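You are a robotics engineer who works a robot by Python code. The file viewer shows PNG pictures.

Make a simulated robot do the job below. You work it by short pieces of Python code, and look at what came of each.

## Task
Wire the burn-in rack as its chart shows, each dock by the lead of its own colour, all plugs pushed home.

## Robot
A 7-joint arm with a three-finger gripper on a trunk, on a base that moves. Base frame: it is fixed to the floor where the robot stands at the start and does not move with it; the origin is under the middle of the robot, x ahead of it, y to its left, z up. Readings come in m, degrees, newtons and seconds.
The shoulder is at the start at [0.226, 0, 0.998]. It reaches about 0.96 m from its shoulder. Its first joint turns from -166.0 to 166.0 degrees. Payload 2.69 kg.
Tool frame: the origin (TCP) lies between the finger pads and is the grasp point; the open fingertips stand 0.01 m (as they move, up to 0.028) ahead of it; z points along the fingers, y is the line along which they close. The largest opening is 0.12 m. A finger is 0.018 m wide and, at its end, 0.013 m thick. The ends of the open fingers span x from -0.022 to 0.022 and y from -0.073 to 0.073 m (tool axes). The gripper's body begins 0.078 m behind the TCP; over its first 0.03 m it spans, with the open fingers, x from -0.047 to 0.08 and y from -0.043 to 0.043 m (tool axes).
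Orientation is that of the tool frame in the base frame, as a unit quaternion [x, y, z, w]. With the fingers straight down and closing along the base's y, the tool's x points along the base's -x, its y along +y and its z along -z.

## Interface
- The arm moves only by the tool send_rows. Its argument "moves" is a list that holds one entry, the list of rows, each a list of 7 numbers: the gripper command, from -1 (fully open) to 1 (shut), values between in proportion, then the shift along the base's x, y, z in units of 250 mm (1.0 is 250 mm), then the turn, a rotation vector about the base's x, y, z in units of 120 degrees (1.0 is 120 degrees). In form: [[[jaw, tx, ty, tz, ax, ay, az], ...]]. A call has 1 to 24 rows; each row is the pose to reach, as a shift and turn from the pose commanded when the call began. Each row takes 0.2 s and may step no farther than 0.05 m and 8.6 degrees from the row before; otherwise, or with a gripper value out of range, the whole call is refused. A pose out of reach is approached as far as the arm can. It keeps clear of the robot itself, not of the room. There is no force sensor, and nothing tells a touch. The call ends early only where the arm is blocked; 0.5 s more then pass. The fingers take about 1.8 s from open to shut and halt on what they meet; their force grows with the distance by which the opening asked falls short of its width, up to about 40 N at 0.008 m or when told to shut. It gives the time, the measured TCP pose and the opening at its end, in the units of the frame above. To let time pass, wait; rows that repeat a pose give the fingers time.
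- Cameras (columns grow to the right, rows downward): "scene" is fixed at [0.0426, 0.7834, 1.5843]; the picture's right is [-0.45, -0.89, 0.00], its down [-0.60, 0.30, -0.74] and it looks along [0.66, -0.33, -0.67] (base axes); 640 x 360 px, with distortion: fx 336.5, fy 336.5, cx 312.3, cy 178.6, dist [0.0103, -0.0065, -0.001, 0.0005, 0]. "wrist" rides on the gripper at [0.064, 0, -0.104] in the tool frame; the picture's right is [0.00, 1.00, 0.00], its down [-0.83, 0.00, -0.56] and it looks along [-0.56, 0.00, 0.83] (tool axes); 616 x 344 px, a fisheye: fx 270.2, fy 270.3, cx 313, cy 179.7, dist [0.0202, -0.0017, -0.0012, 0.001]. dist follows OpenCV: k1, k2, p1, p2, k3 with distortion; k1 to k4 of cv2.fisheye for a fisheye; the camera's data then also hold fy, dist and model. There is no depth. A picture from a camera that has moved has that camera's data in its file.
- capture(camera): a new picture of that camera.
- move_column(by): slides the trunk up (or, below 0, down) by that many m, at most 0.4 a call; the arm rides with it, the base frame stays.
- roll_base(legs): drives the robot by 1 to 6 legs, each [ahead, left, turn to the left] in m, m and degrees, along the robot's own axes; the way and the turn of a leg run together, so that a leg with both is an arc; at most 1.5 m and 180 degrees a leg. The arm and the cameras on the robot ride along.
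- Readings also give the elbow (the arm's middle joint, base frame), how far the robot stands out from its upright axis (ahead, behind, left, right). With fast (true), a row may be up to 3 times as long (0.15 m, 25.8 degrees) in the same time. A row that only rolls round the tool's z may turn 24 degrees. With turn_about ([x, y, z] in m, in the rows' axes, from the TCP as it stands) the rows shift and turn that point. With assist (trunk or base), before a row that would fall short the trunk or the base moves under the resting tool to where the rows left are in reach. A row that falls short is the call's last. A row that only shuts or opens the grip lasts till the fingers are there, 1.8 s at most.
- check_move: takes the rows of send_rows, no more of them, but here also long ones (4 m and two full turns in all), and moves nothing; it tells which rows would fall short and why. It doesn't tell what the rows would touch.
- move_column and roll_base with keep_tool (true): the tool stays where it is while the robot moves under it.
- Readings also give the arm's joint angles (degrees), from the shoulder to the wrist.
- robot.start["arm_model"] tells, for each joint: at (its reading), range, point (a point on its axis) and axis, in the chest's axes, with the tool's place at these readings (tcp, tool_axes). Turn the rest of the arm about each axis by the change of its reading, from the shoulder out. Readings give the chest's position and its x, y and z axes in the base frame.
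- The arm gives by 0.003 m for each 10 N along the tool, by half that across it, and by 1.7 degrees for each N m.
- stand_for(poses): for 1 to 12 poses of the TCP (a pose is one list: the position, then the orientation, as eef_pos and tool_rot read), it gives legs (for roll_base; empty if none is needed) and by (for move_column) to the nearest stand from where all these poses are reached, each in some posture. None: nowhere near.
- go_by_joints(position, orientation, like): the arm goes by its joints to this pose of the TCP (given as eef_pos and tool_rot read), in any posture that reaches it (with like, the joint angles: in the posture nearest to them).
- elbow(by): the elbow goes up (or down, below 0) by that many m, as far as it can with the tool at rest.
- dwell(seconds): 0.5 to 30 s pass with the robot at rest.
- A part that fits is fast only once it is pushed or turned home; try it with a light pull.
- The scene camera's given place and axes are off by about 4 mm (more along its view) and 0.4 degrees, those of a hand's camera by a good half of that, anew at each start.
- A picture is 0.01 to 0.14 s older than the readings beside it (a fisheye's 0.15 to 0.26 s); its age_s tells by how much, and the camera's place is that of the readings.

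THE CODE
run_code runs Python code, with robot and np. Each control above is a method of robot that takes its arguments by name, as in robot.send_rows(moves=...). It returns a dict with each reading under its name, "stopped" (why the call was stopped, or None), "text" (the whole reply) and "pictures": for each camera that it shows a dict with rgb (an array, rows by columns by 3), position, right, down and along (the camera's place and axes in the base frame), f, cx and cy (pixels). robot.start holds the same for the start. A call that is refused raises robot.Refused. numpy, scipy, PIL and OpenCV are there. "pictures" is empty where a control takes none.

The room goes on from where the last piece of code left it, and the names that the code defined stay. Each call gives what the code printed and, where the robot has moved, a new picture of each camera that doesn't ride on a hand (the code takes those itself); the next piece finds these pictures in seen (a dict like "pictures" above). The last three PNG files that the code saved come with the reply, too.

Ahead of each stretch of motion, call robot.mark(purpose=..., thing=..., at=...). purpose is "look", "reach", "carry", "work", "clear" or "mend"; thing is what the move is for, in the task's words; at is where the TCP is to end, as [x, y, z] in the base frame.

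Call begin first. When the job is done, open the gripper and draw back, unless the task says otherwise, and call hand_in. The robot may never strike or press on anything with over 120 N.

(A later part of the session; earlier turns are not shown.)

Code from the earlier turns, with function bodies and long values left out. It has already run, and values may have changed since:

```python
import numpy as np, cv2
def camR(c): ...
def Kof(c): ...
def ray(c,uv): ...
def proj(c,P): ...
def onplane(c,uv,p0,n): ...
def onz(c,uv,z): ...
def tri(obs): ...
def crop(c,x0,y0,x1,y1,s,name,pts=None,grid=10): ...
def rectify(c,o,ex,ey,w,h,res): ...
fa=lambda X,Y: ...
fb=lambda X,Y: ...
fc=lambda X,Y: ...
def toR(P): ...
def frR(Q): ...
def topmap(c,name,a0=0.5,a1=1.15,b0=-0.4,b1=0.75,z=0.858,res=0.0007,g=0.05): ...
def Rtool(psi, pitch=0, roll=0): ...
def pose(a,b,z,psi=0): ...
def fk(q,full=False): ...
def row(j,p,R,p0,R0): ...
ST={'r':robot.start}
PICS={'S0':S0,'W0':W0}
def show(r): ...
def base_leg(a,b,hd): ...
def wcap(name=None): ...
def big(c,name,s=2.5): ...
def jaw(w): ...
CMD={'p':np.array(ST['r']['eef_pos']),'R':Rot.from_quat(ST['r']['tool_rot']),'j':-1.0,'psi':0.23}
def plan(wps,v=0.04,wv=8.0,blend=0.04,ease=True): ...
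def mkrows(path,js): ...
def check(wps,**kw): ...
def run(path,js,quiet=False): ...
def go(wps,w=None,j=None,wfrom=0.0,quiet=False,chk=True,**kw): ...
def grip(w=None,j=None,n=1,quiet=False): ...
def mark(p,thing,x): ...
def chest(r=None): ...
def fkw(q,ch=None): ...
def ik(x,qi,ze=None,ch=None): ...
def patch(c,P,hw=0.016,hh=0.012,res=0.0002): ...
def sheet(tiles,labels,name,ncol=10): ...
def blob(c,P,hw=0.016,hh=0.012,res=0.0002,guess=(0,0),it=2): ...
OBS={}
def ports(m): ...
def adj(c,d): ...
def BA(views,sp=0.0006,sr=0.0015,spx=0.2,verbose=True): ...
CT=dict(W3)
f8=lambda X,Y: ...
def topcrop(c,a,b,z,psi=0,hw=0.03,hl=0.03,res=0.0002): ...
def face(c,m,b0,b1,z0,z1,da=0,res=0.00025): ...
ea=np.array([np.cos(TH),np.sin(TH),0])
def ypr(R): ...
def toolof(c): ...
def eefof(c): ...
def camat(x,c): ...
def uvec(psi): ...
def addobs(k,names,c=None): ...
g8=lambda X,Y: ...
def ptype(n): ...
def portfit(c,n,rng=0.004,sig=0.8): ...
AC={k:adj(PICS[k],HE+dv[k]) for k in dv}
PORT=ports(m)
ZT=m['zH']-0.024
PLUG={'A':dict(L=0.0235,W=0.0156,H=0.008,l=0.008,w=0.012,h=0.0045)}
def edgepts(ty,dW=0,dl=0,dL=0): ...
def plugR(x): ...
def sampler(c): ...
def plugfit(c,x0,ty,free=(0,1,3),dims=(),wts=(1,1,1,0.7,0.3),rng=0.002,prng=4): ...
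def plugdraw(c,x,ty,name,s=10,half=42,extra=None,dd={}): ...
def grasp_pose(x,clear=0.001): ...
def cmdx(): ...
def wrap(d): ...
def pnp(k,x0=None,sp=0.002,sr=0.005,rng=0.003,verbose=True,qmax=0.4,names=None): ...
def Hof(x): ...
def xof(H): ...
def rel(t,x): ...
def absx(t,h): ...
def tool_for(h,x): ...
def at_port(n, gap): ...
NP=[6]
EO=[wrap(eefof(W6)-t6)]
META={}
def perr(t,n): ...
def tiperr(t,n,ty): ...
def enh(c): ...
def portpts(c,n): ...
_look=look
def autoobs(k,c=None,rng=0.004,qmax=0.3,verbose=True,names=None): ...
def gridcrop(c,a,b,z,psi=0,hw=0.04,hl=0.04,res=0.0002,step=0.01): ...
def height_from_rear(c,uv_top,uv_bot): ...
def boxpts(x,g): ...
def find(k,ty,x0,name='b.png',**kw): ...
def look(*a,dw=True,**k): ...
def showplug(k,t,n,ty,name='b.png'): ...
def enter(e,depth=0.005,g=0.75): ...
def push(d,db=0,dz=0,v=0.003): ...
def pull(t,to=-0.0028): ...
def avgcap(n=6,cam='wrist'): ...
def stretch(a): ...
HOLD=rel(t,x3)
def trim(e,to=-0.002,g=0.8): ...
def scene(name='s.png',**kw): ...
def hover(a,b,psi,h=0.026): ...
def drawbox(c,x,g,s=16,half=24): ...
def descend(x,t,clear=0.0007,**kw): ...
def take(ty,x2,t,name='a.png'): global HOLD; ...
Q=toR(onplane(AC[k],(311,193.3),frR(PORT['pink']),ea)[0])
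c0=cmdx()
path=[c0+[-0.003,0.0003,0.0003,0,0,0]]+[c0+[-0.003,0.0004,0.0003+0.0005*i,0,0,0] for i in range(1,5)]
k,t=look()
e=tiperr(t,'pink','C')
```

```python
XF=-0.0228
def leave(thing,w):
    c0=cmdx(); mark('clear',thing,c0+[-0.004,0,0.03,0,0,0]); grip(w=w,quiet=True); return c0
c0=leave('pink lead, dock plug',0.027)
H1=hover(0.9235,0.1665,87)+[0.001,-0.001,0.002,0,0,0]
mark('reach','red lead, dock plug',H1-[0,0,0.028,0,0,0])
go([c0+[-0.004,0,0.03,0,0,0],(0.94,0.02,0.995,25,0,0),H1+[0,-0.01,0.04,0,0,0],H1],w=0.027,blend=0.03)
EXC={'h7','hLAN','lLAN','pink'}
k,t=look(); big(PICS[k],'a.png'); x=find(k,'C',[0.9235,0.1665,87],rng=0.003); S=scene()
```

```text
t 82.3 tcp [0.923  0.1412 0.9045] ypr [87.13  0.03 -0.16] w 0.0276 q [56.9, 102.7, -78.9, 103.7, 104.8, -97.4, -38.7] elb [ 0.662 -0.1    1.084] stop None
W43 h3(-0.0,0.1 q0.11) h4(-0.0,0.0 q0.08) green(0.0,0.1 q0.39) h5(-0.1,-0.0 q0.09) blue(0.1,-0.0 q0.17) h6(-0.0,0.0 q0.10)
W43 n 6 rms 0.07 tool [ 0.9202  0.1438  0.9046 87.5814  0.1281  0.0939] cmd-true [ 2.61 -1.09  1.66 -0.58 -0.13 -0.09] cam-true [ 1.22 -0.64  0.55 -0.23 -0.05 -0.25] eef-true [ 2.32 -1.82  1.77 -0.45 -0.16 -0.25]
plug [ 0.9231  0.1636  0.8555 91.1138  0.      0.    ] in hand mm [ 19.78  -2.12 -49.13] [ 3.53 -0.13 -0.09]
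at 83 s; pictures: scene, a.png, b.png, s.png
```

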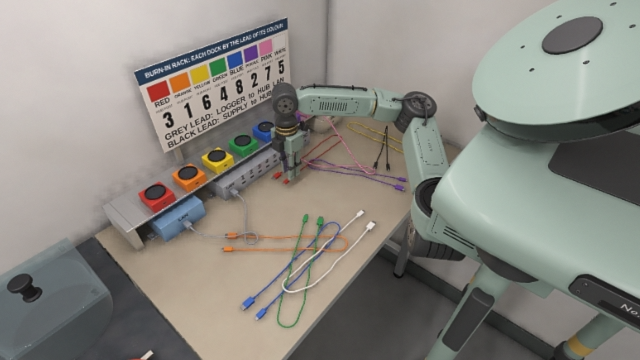

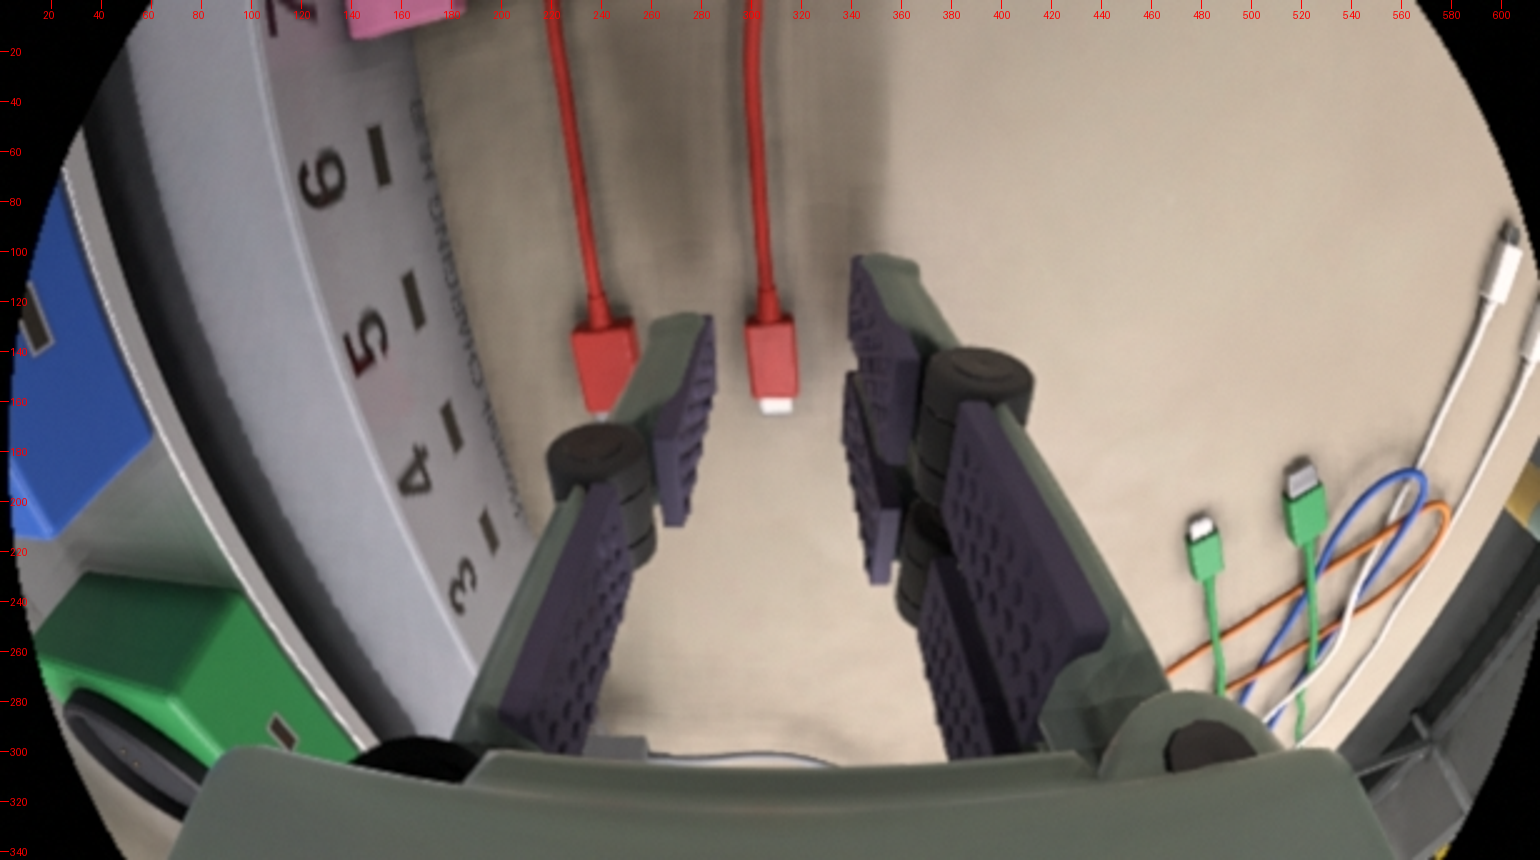

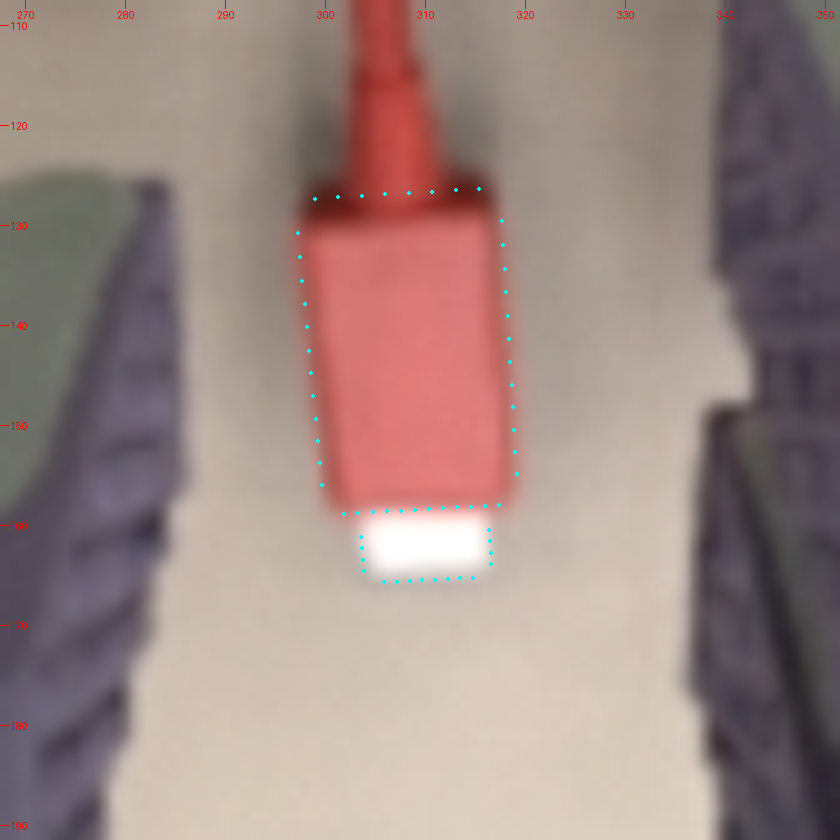

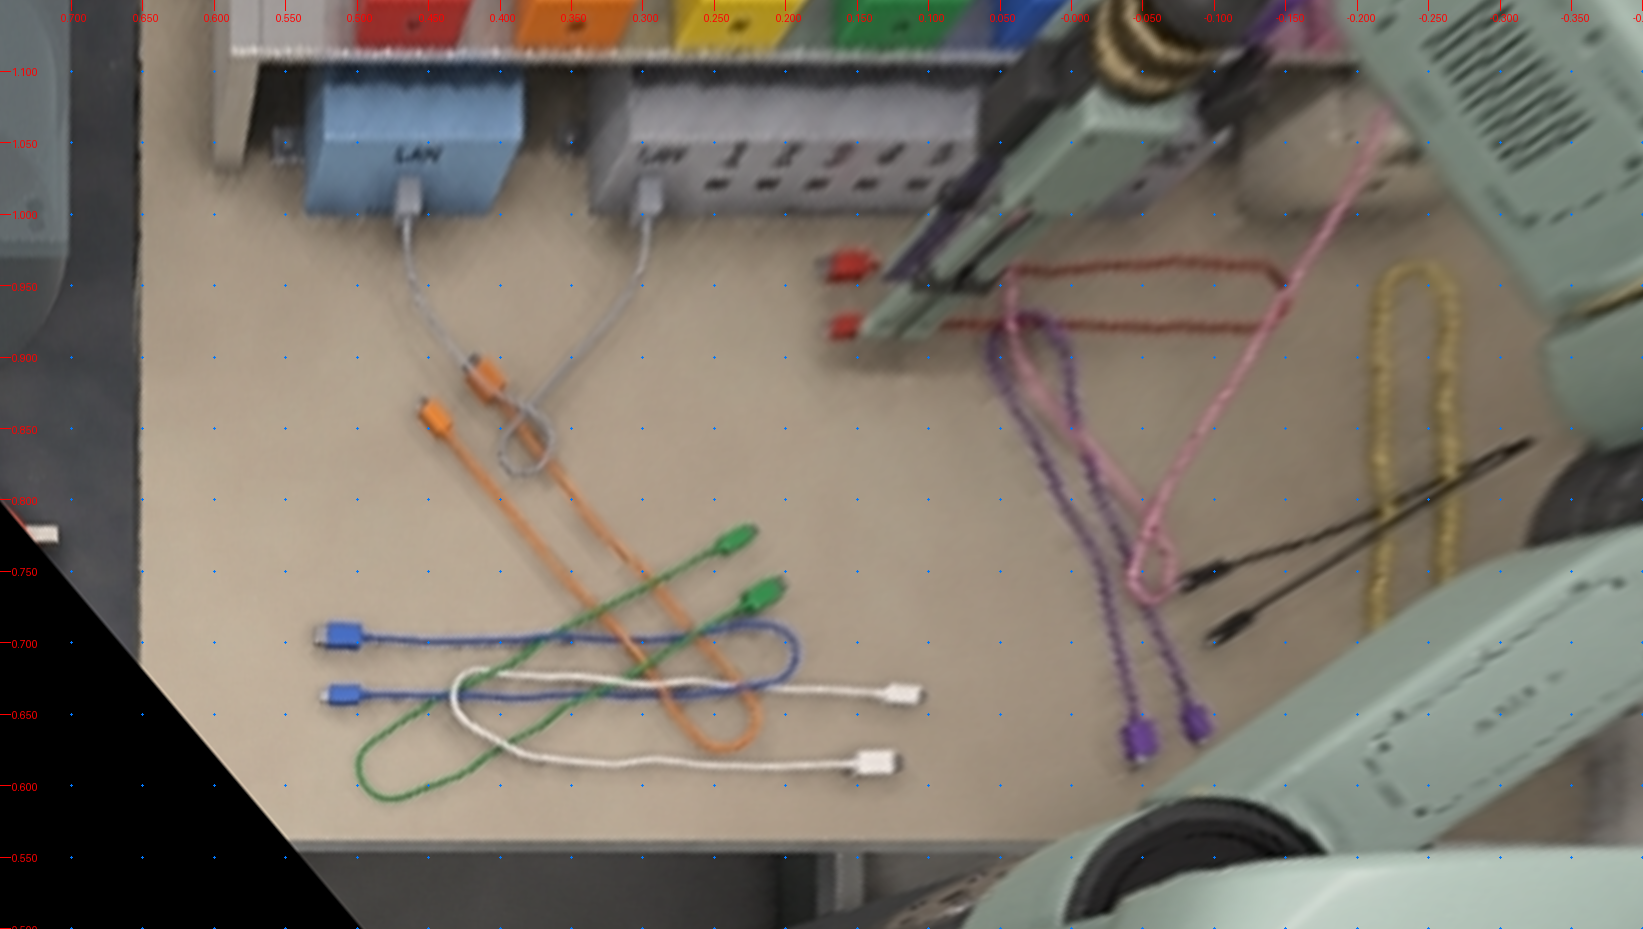

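```python
descend(x,t)
k,t=look(); x2=find(k,'C',[x[0],x[1],x[3]],rng=0.001,prng=0)
h=rel(t,x2)
if 0.0212<h[0]<0.0245 and abs(h[1]+0.0007)<0.003 and h[2]>-0.0245: k,t=take('C',x2,t)
```

```text
t 84.1 tcp [0.9254 0.1386 0.8795] ypr [90.44  0.03 -0.16] w 0.0276 q [57.1, 100.6, -81.2, 104.5, 102.4, -95.6, -42.1] elb [ 0.663 -0.105  1.073] stop None
W44 h3(-0.0,0.0 q0.07) h4(-0.0,-0.0 q0.10) h5(0.0,-0.0 q0.10) h6(-0.0,0.0 q0.10)
W44 n 4 rms 0.03 tool [ 0.9227  0.1413  0.8788 90.808   0.0932 -0.0886] cmd-true [ 2.96 -1.54  1.56 -0.28 -0.09  0.09] cam-true [ 2.86 -1.54  0.69 -0.05  0.02 -0.07] eef-true [ 2.74 -2.66  0.66 -0.37 -0.03 -0.01]
plug [ 0.9232  0.1627  0.8555 91.7317  0.      0.    ] in hand mm [ 21.4   -0.79 -23.33] [ 0.92 -0.09  0.09]
t 85.5 tcp [0.9254 0.1386 0.8794] ypr [90.44 -0.06 -0.1 ] w 0.0127 q [57.2, 100.6, -81.2, 104.5, 102.4, -95.6, -42.1] elb [ 0.663 -0.105  1.073] stop None
W45 h3(-0.0,0.0 q0.08) h4(-0.0,-0.0 q0.10) h5(0.0,-0.0 q0.10) h6(0.0,0.0 q0.10)
W45 n 4 rms 0.03 tool [ 0.9227  0.1413  0.8788 90.8084  0.0868 -0.0897] cmd-true [ 2.97 -1.55  1.57 -0.28 -0.09  0.09] cam-true [ 2.86 -1.56  0.7  -0.05  0.02 -0.07] eef-true [ 2.75 -2.68  0.57 -0.37 -0.02 -0.01]
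plug [ 0.9237  0.1628  0.8555 89.1731  0.      0.    ] in hand mm [ 21.46  -1.32 -23.32] [-1.64 -0.09  0.09]
size-based dz mm -1.36
at 86 s; pictures: scene, b.png, a.png
```

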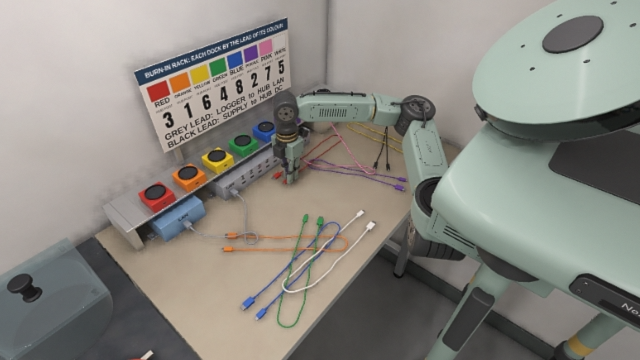

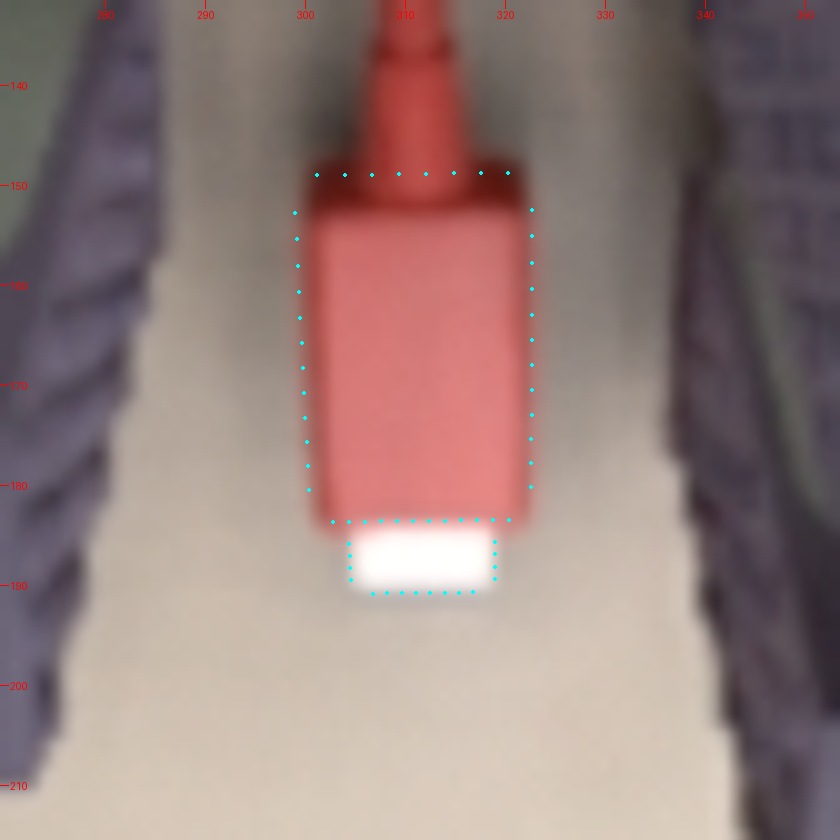

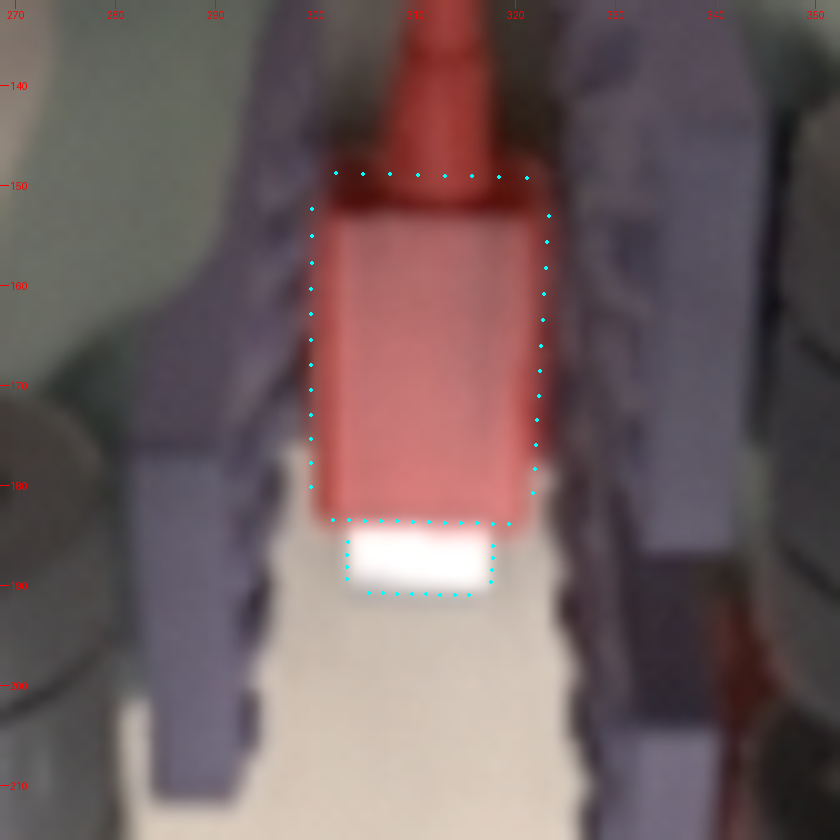

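```python
BIAS={'C':np.array([-0.001,0,0.0007]),'A':np.array([-0.0004,0.0002,0.0]),'LAN':np.array([-0.0005,0.0003,0.0002])}
def tiperr(t,n,ty):
    x=absx(t,HOLD); tip=x[:3]+plugR(x)@[PLUG[ty]['l'],0,0]; e=np.r_[tip-PORT[n]-BIAS[ty],x[3:]]
    print('tip vs',n,'a %.2f  b %.2f  z %.2f mm  ypr'%(e[0]*1e3,e[1]*1e3,e[2]*1e3),e[3:].round(2)); return e
def pre(n,ty,gap=0.005):
    return tool_for(HOLD,at_port(n,PLUG[ty]['l']+gap)+np.r_[BIAS[ty],0,0,0])
_look0=_look
def _look(rng=0.003,guess=None,verbose=True):
    NP[0]+=1; k='W%d'%NP[0]; c=wcap(k)
    x0=guess if guess is not None else eefof(c)-EO[0]
    cnt=lambda:len([1 for kk in OBS if kk[0]==k])
    t=pnp(k,x0=x0,rng=rng,verbose=False,qmax=0.3)
    if cnt()<3: t=pnp(k,x0=x0,rng=0.008,verbose=False,qmax=0.3)
    t=pnp(k,x0=t,rng=0.0015,verbose=False,qmax=0.36)
    if cnt()>=3: EO[0]=wrap(eefof(c)-t)
    ns=[n for (kk,n) in OBS if kk==k]
    rms=np.sqrt(np.mean((proj(AC[k],frR([PORT[n] for n in ns]))-np.array([OBS[k,n] for n in ns]))**2)) if ns else -1
    f=lambda d:(wrap(d-t)*[1e3,1e3,1e3,1,1,1]).round(1)
    print(k,ns,'rms %.2f'%rms,'tool',t.round(4),'cmd-true',f(cmdx()),'eef-true',f(eefof(c))[:3],'cam-true',f(toolof(c))[:3])
    META[k]=dict(cmd=cmdx(),t=t,eef=eefof(c),cam=toolof(c),n=cnt(),q=ST['r']['joint angles'])
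    return k,t
Tp=pre('red','C'); print(Tp)
mark('carry','red lead, dock plug to the red dock',Tp)
OFF=np.array([0.001,-0.0005,0.0008,-0.4,0,0]); Tc=Tp+OFF; c0=cmdx()
go([c0+[-0.005,0.01,0.04,0,0,0],(0.875,0.33,0.965,65,0,0),(0.89,0.48,0.975,25,0,0),Tc+[-0.035,0.002,0.002,0,0,0],Tc],v=0.035,blend=0.05)
EXC|={'red'}
k,t=look(); e=tiperr(t,'red','C'); showplug(k,t,'red','C'); big(PICS[k],'c.png'); S=scene()
```

```text
[ 0.99966269  0.49158638  0.97236925  1.63517734  0.08925506 -0.00254796]
t 89.3 tcp [1.0001 0.4882 0.9704] ypr [ 1.12 -0.22 -0.05] w 0.0127 q [-1.7, 112.3, -93.7, 53.8, 110.2, -100.2, 55.0] elb [0.777 0.215 1.132] stop None
W46 ['h1', 'h2', 'orange', 'h3', 'yellow', 'h4', 'green', 'h5'] rms 0.10 tool [1.0012 0.4906 0.9706 1.4053 0.2501 0.0104] cmd-true [-0.5  0.5  2.6 -0.2 -0.2 -0. ] eef-true [-1.4 -2.4  0. ] cam-true [-0.2 -0.2  1.2]
tip vs red a -3.45  b -1.07  z -1.72 mm  ypr [-0.23  0.16  0.02]
at 90 s; pictures: scene, b.png, c.png, s.png
```

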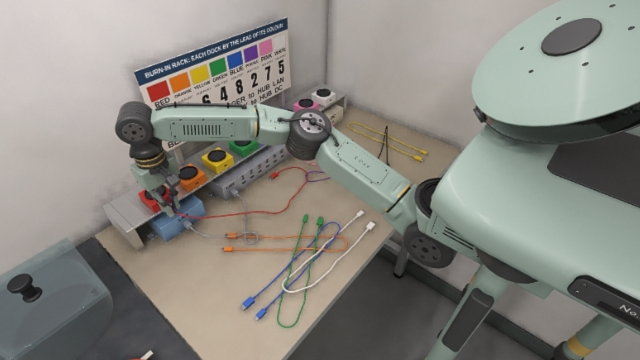

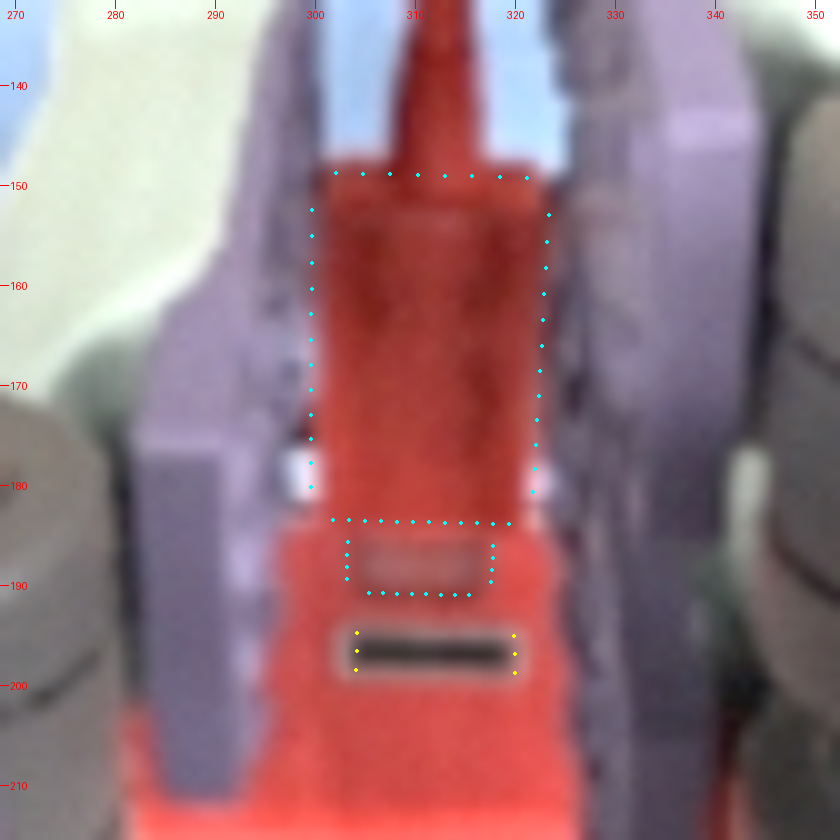

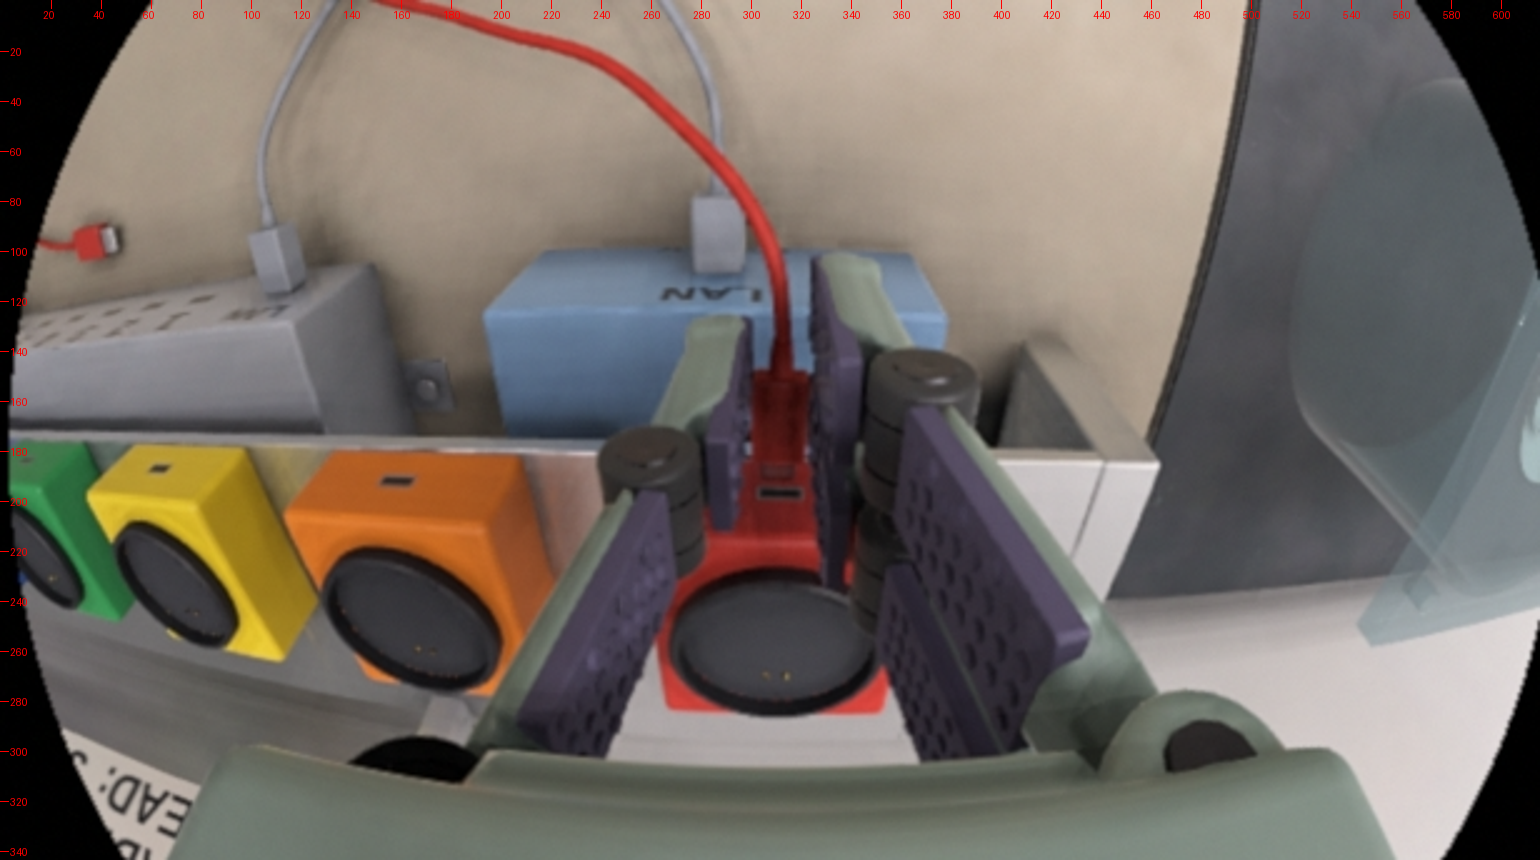

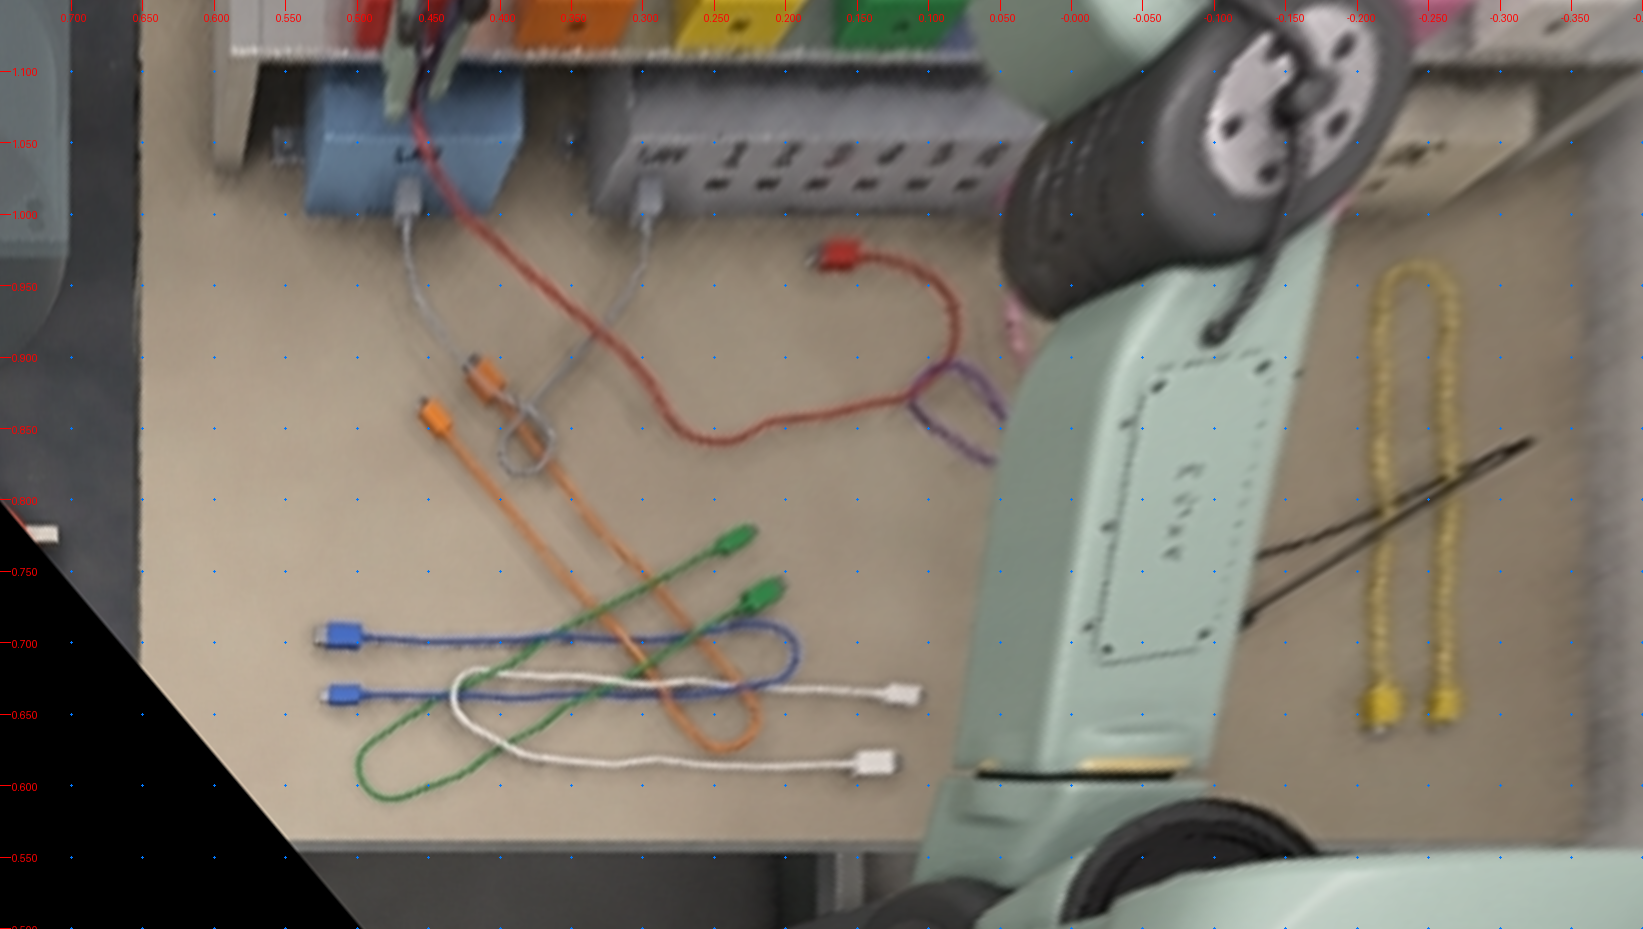

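```python
mark('work','red lead, dock plug into the red dock',Tp+[0.0114,0,0,0,0,0])
e[1]+=0.0002
trim(e,to=-0.0018); k,t=look(); e=tiperr(t,'red','C'); showplug(k,t,'red','C')
```

```text
t 90.4 tcp [1.0014 0.4903 0.9735] ypr [ 1.12 -0.22 -0.05] w 0.0127 q [-2.4, 112.3, -93.8, 52.6, 110.0, -100.5, 54.5] elb [0.778 0.221 1.131] stop None
W47 ['h1', 'h2', 'orange', 'h3', 'yellow', 'h4', 'green', 'h5'] rms 0.06 tool [1.0022 0.4927 0.9727 1.5524 0.1379 0.0942] cmd-true [ 0.1 -0.9  1.8 -0.3 -0.  -0.1] eef-true [-0.8 -2.6  0.8] cam-true [ 1.1 -0.9  0.8]
tip vs red a -2.41  b 1.13  z 0.38 mm  ypr [-0.08  0.05  0.1 ]
at 91 s; pictures: scene, b.png
```

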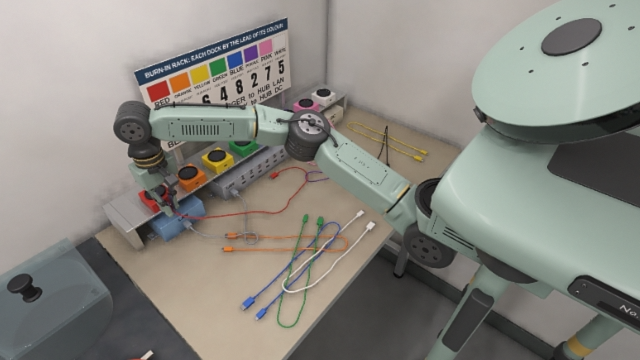

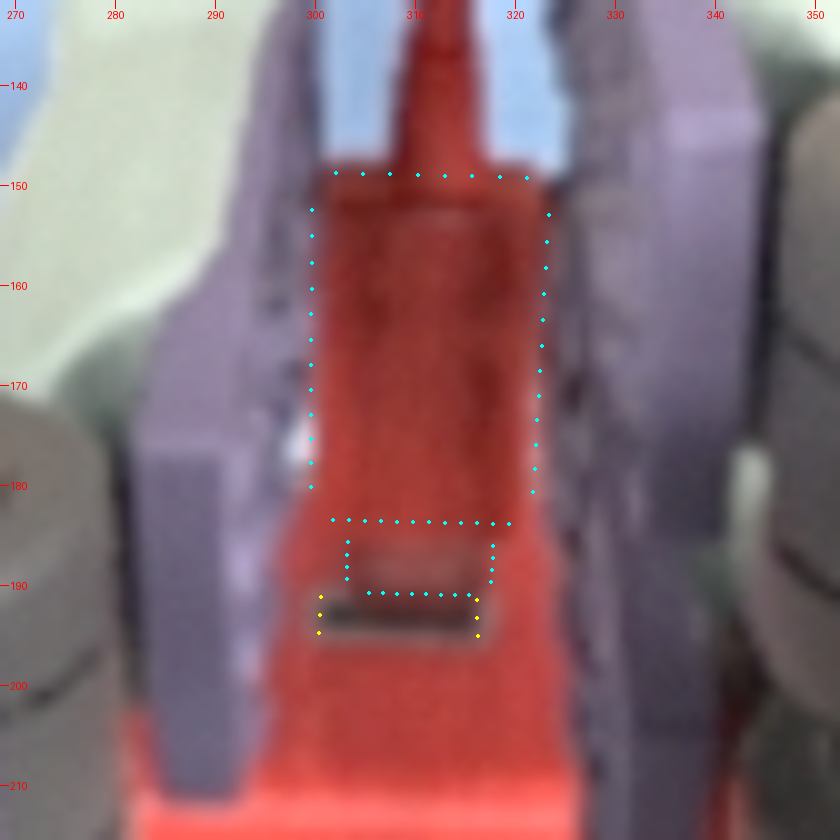

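```python
enter(e,depth=0.003,g=0.9); k,t=look(); e=tiperr(t,'red','C'); showplug(k,t,'red','C')
```

```text
t 92.0 tcp [1.005  0.4908 0.9725] ypr [ 1.25  0.38 -0.15] w 0.0127 q [-3.0, 112.0, -93.8, 51.0, 109.8, -101.1, 53.3] elb [0.778 0.225 1.128] stop None
W48 ['h1', 'h2', 'orange', 'h3', 'yellow', 'h5'] rms 0.06 tool [ 1.0054  0.4917  0.9726  1.6551 -0.1556  0.0156] cmd-true [ 2.3 -1.   1.6 -0.4  0.2 -0. ] eef-true [-0.3 -0.9 -0.1] cam-true [-0.3 -0.9 -0.4]
tip vs red a 0.64  b 0.16  z 0.15 mm  ypr [ 0.02 -0.25  0.01]
at 92 s; pictures: scene, b.png
```

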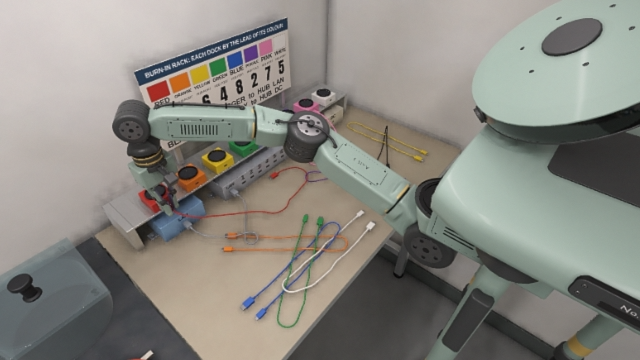

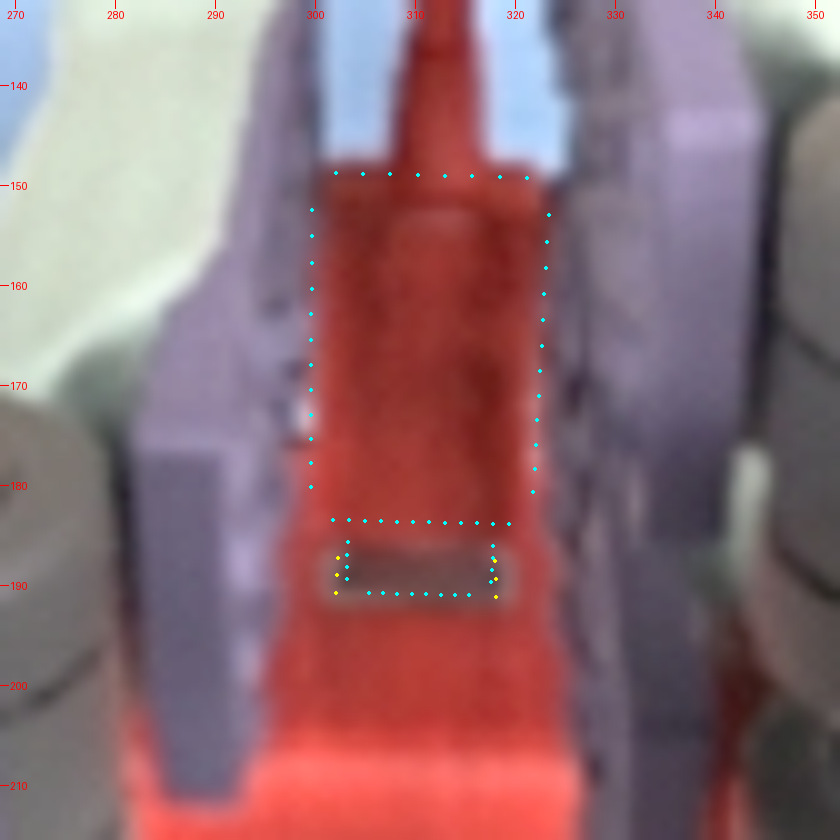

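```python
HOME={'C':0.0061,'A':0.0076,'LAN':0.011}
def home(n,ty,t,e,lag=0.0075):
    off=wrap(cmdx()-t); total=HOME[ty]-e[0]+lag-off[0]; a0=toR(ST['r']['eef_pos'])[0]
    if e[0]<0.002:
        push(0.0045,v=0.0023); total-=0.0045
        adv=toR(ST['r']['eef_pos'])[0]-a0; print('advanced %.1f mm'%(adv*1e3))
        if adv<0.0013:
            k,t=look(); e2=tiperr(t,n,ty); showplug(k,t,n,ty)
            if e2[0]<0.0017: print('NOT FOLLOWING'); return k,t,e2,False
    push(total,v=0.003); k,t=look(); e=tiperr(t,n,ty); showplug(k,t,n,ty)
    if e[0]<HOME[ty]-0.0009: print('NOT HOME'); return k,t,e,False
    e0=e.copy(); pull(t,-0.0025); k,t=look(); e=tiperr(t,n,ty)
    ok=e0[0]-e[0]<0.0007; print('HOME and fast' if ok else 'CAME OUT'); return k,t,e,ok
k,t,e,ok=home('red','C',t,e); S=scene(a0=0.75,a1=1.05,b0=-0.05,b1=0.5,res=0.00035,g=0.02)
```

```text
t 93.2 tcp [1.0096 0.4906 0.9747] ypr [ 1.14  0.5  -0.13] w 0.0127 q [-4.1, 111.7, -94.1, 48.5, 109.4, -101.8, 52.1] elb [0.778 0.228 1.128] stop None
advanced 4.5 mm
t 93.9 tcp [1.0102 0.4908 0.9751] ypr [ 1.25  1.38 -0.4 ] w 0.0127 q [-5.1, 111.3, -94.3, 46.4, 109.3, -102.7, 51.0] elb [0.776 0.236 1.122] stop None
W49 ['h1', 'h2', 'orange', 'h3', 'yellow'] rms 0.05 tool [ 1.0102  0.4924  0.9738  1.7029 -1.0459 -0.1971] cmd-true [ 8.2 -1.6  0.4 -0.5  1.1  0.2] eef-true [ 0.1 -1.5  1.3] cam-true [ 1.  -0.5  0.4]
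tip vs red a 5.03  b 0.71  z 0.84 mm  ypr [ 0.07 -1.13 -0.23]
NOT HOME
at 94 s; pictures: scene, b.png, s.png
```

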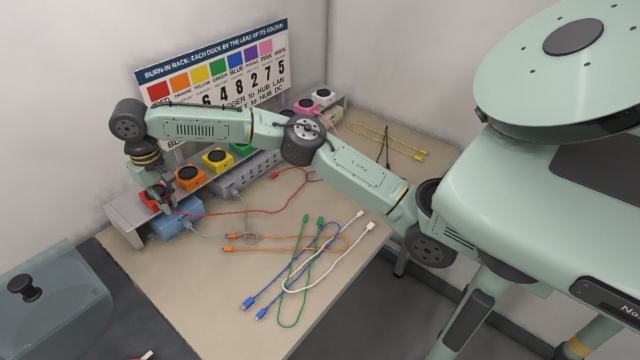

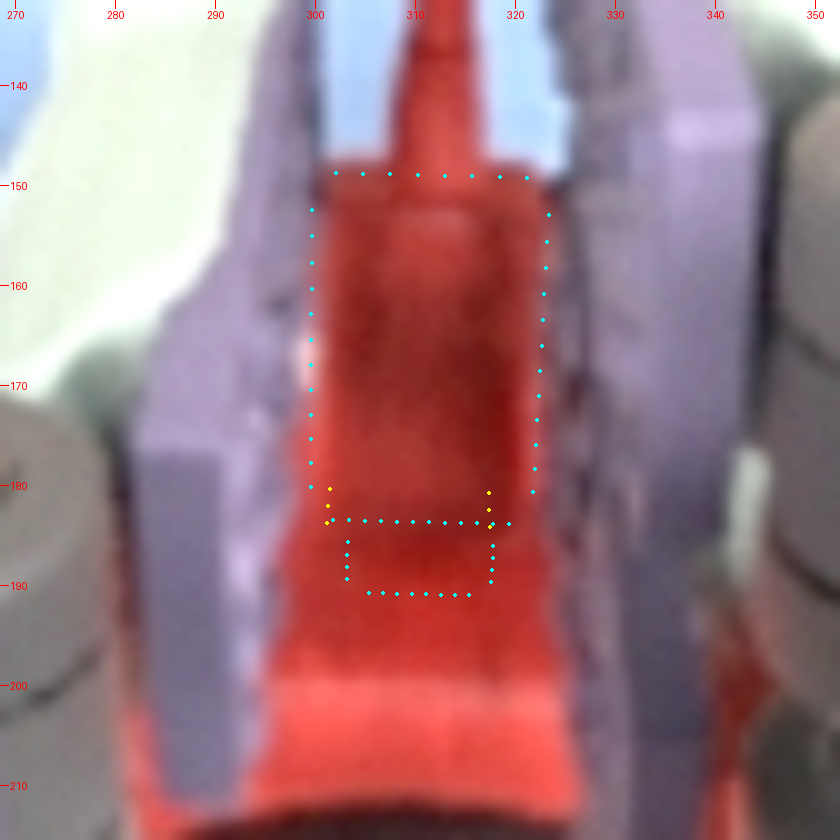

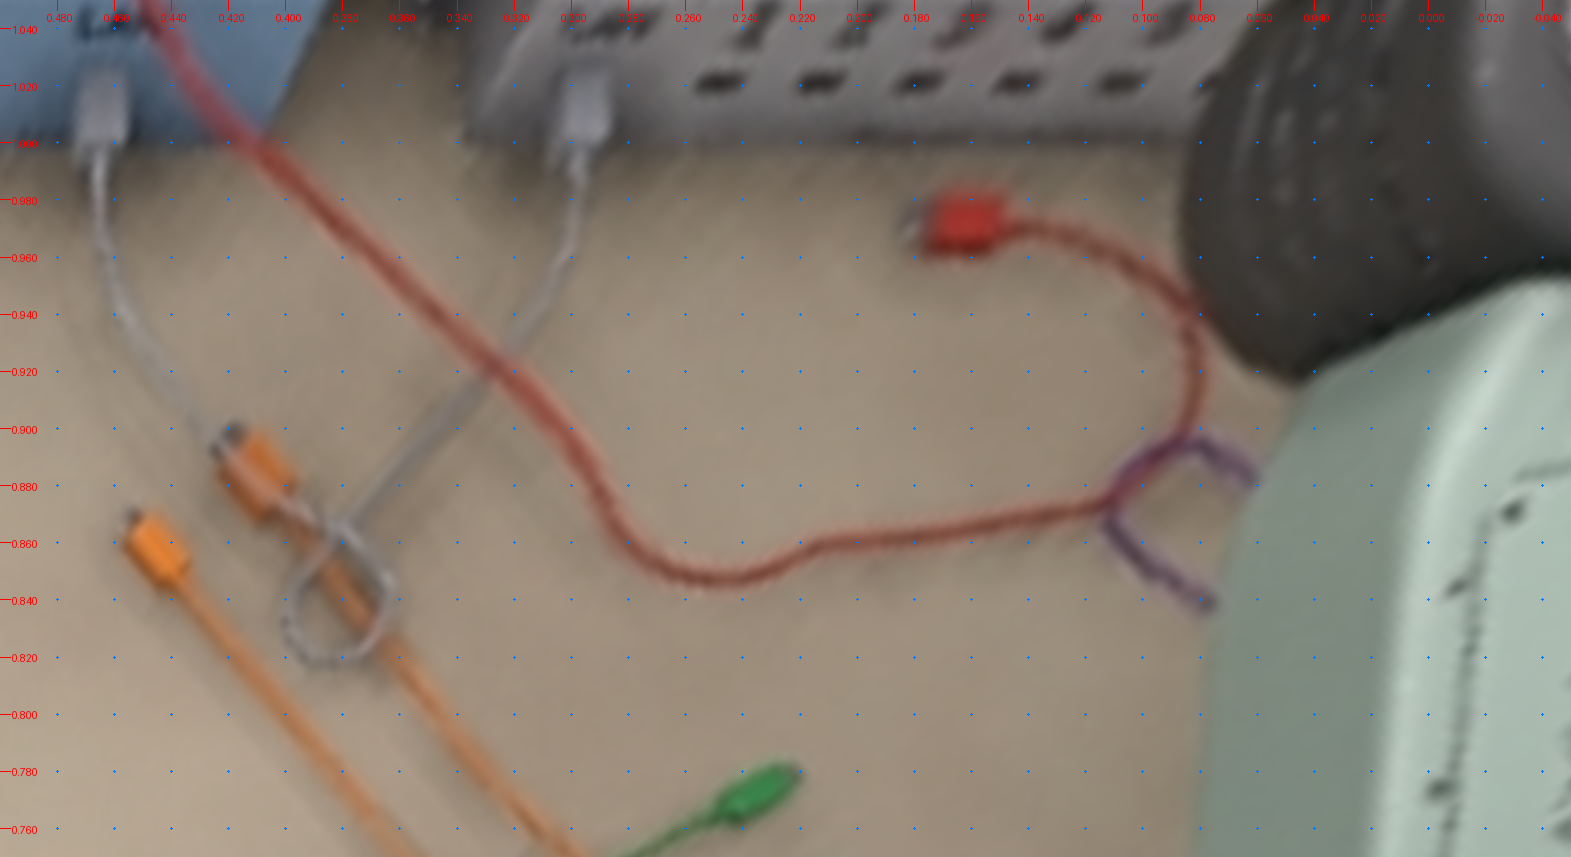

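```python
e0=e.copy(); pull(t,-0.0025); k,t=look(); e=tiperr(t,'red','C'); print(e0[0]-e[0])
# finger outline in the tool frame, from the hand picture (opening 0.0276)
print(onplane(CT,[(218,180),(238,169),(414,152),(392,139)],[0.011,0,0],[1,0,0]).round(4),onplane(CT,[(414,152),(392,139)],[0.024,0,0],[1,0,0]).round(4))
sheet([gridcrop(S,0.97,0.17,ZT+0.008,0,0.04,0.04,0.00015),gridcrop(AC[k],0.97,0.17,ZT+0.008,0,0.04,0.04,0.00015)],['',''],'a.png',2)
```

```text
t 95.2 tcp [1.0094 0.4905 0.9742] ypr [ 1.25 -0.36  0.04] w 0.0127 q [-3.1, 111.8, -93.5, 50.6, 108.9, -100.8, 53.1] elb [0.777 0.224 1.129] stop None
W50 ['h1', 'h2', 'orange', 'h3', 'yellow', 'h5'] rms 0.07 tool [1.01   0.4917 0.9722 1.5647 0.444  0.0975] cmd-true [-2.4 -0.9  2.  -0.3 -0.4 -0.1] eef-true [-0.6 -1.2  2. ] cam-true [-0.3 -1.   0.5]
tip vs red a 5.52  b 0.12  z 0.04 mm  ypr [-0.07  0.35  0.11]
-0.00048264045180501647
[[ 0.011  -0.0349 -0.0248]
 [ 0.011  -0.0289 -0.0171]
 [ 0.011   0.0447 -0.0025]
 [ 0.011   0.0377  0.0104]] [[ 0.024   0.0337 -0.0274]
 [ 0.024   0.0285 -0.0176]]
at 96 s; pictures: scene, a.png
```

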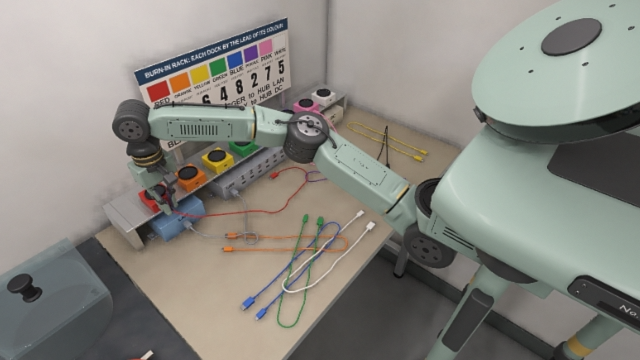

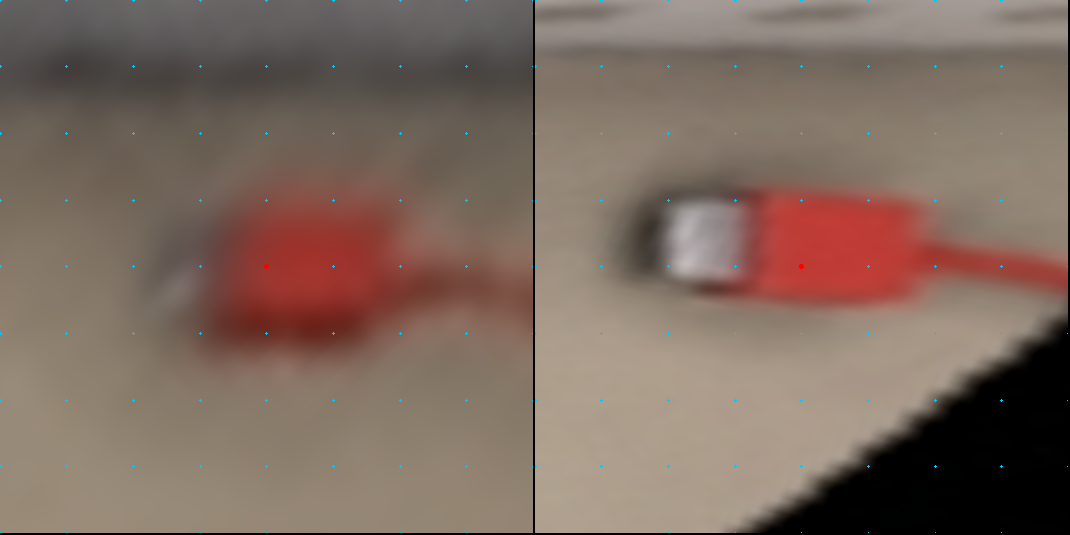

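```python
c0=leave('red lead, dock plug',0.025)
hd=np.array([0.0235,-0.0033,-0.0240,0,0,0])
G=tool_for(hd,[0.9735,0.175,ZT+0.0045,88,0,-5]); print(G)
H1=G+[0.001,-0.001,0.028,-0.3,0,0]
mark('reach','red lead, hub plug',G)
go([c0+[-0.004,0,0.03,0,0,0],(0.95,0.33,1.0,35,0,0),H1+[-0.005,0.01,0.04,0,0,0],H1],w=0.025,blend=0.03)
k,t=look(); big(PICS[k],'a.png'); x=find(k,'A',[0.9735,0.175,88],rng=0.003)
```

```text
[ 0.96730396  0.15170205  0.88041525 88.         -0.         -5.        ]
t 99.5 tcp [0.9708 0.1503 0.9068] ypr [87.74 -0.07 -4.96] w 0.0257 q [52.1, 100.2, -78.2, 97.7, 98.2, -96.8, -41.1] elb [ 0.684 -0.085  1.072] stop None
W51 ['h1', 'h2', 'h5', 'blue', 'h6'] rms 0.16 tool [ 0.9679  0.1525  0.9068 88.1348  0.1612 -4.8043] cmd-true [ 0.4 -1.8  1.6 -0.4 -0.2 -0.2] eef-true [ 2.9 -2.8  0.7] cam-true [ 2.  -0.7  0.2]
plug [ 0.9739  0.1715  0.8563 85.9087  0.      0.    ] in hand mm [ 19.08  -1.15 -50.82] [-2.2  -0.35  4.79]
at 100 s; pictures: scene, a.png, b.png
```

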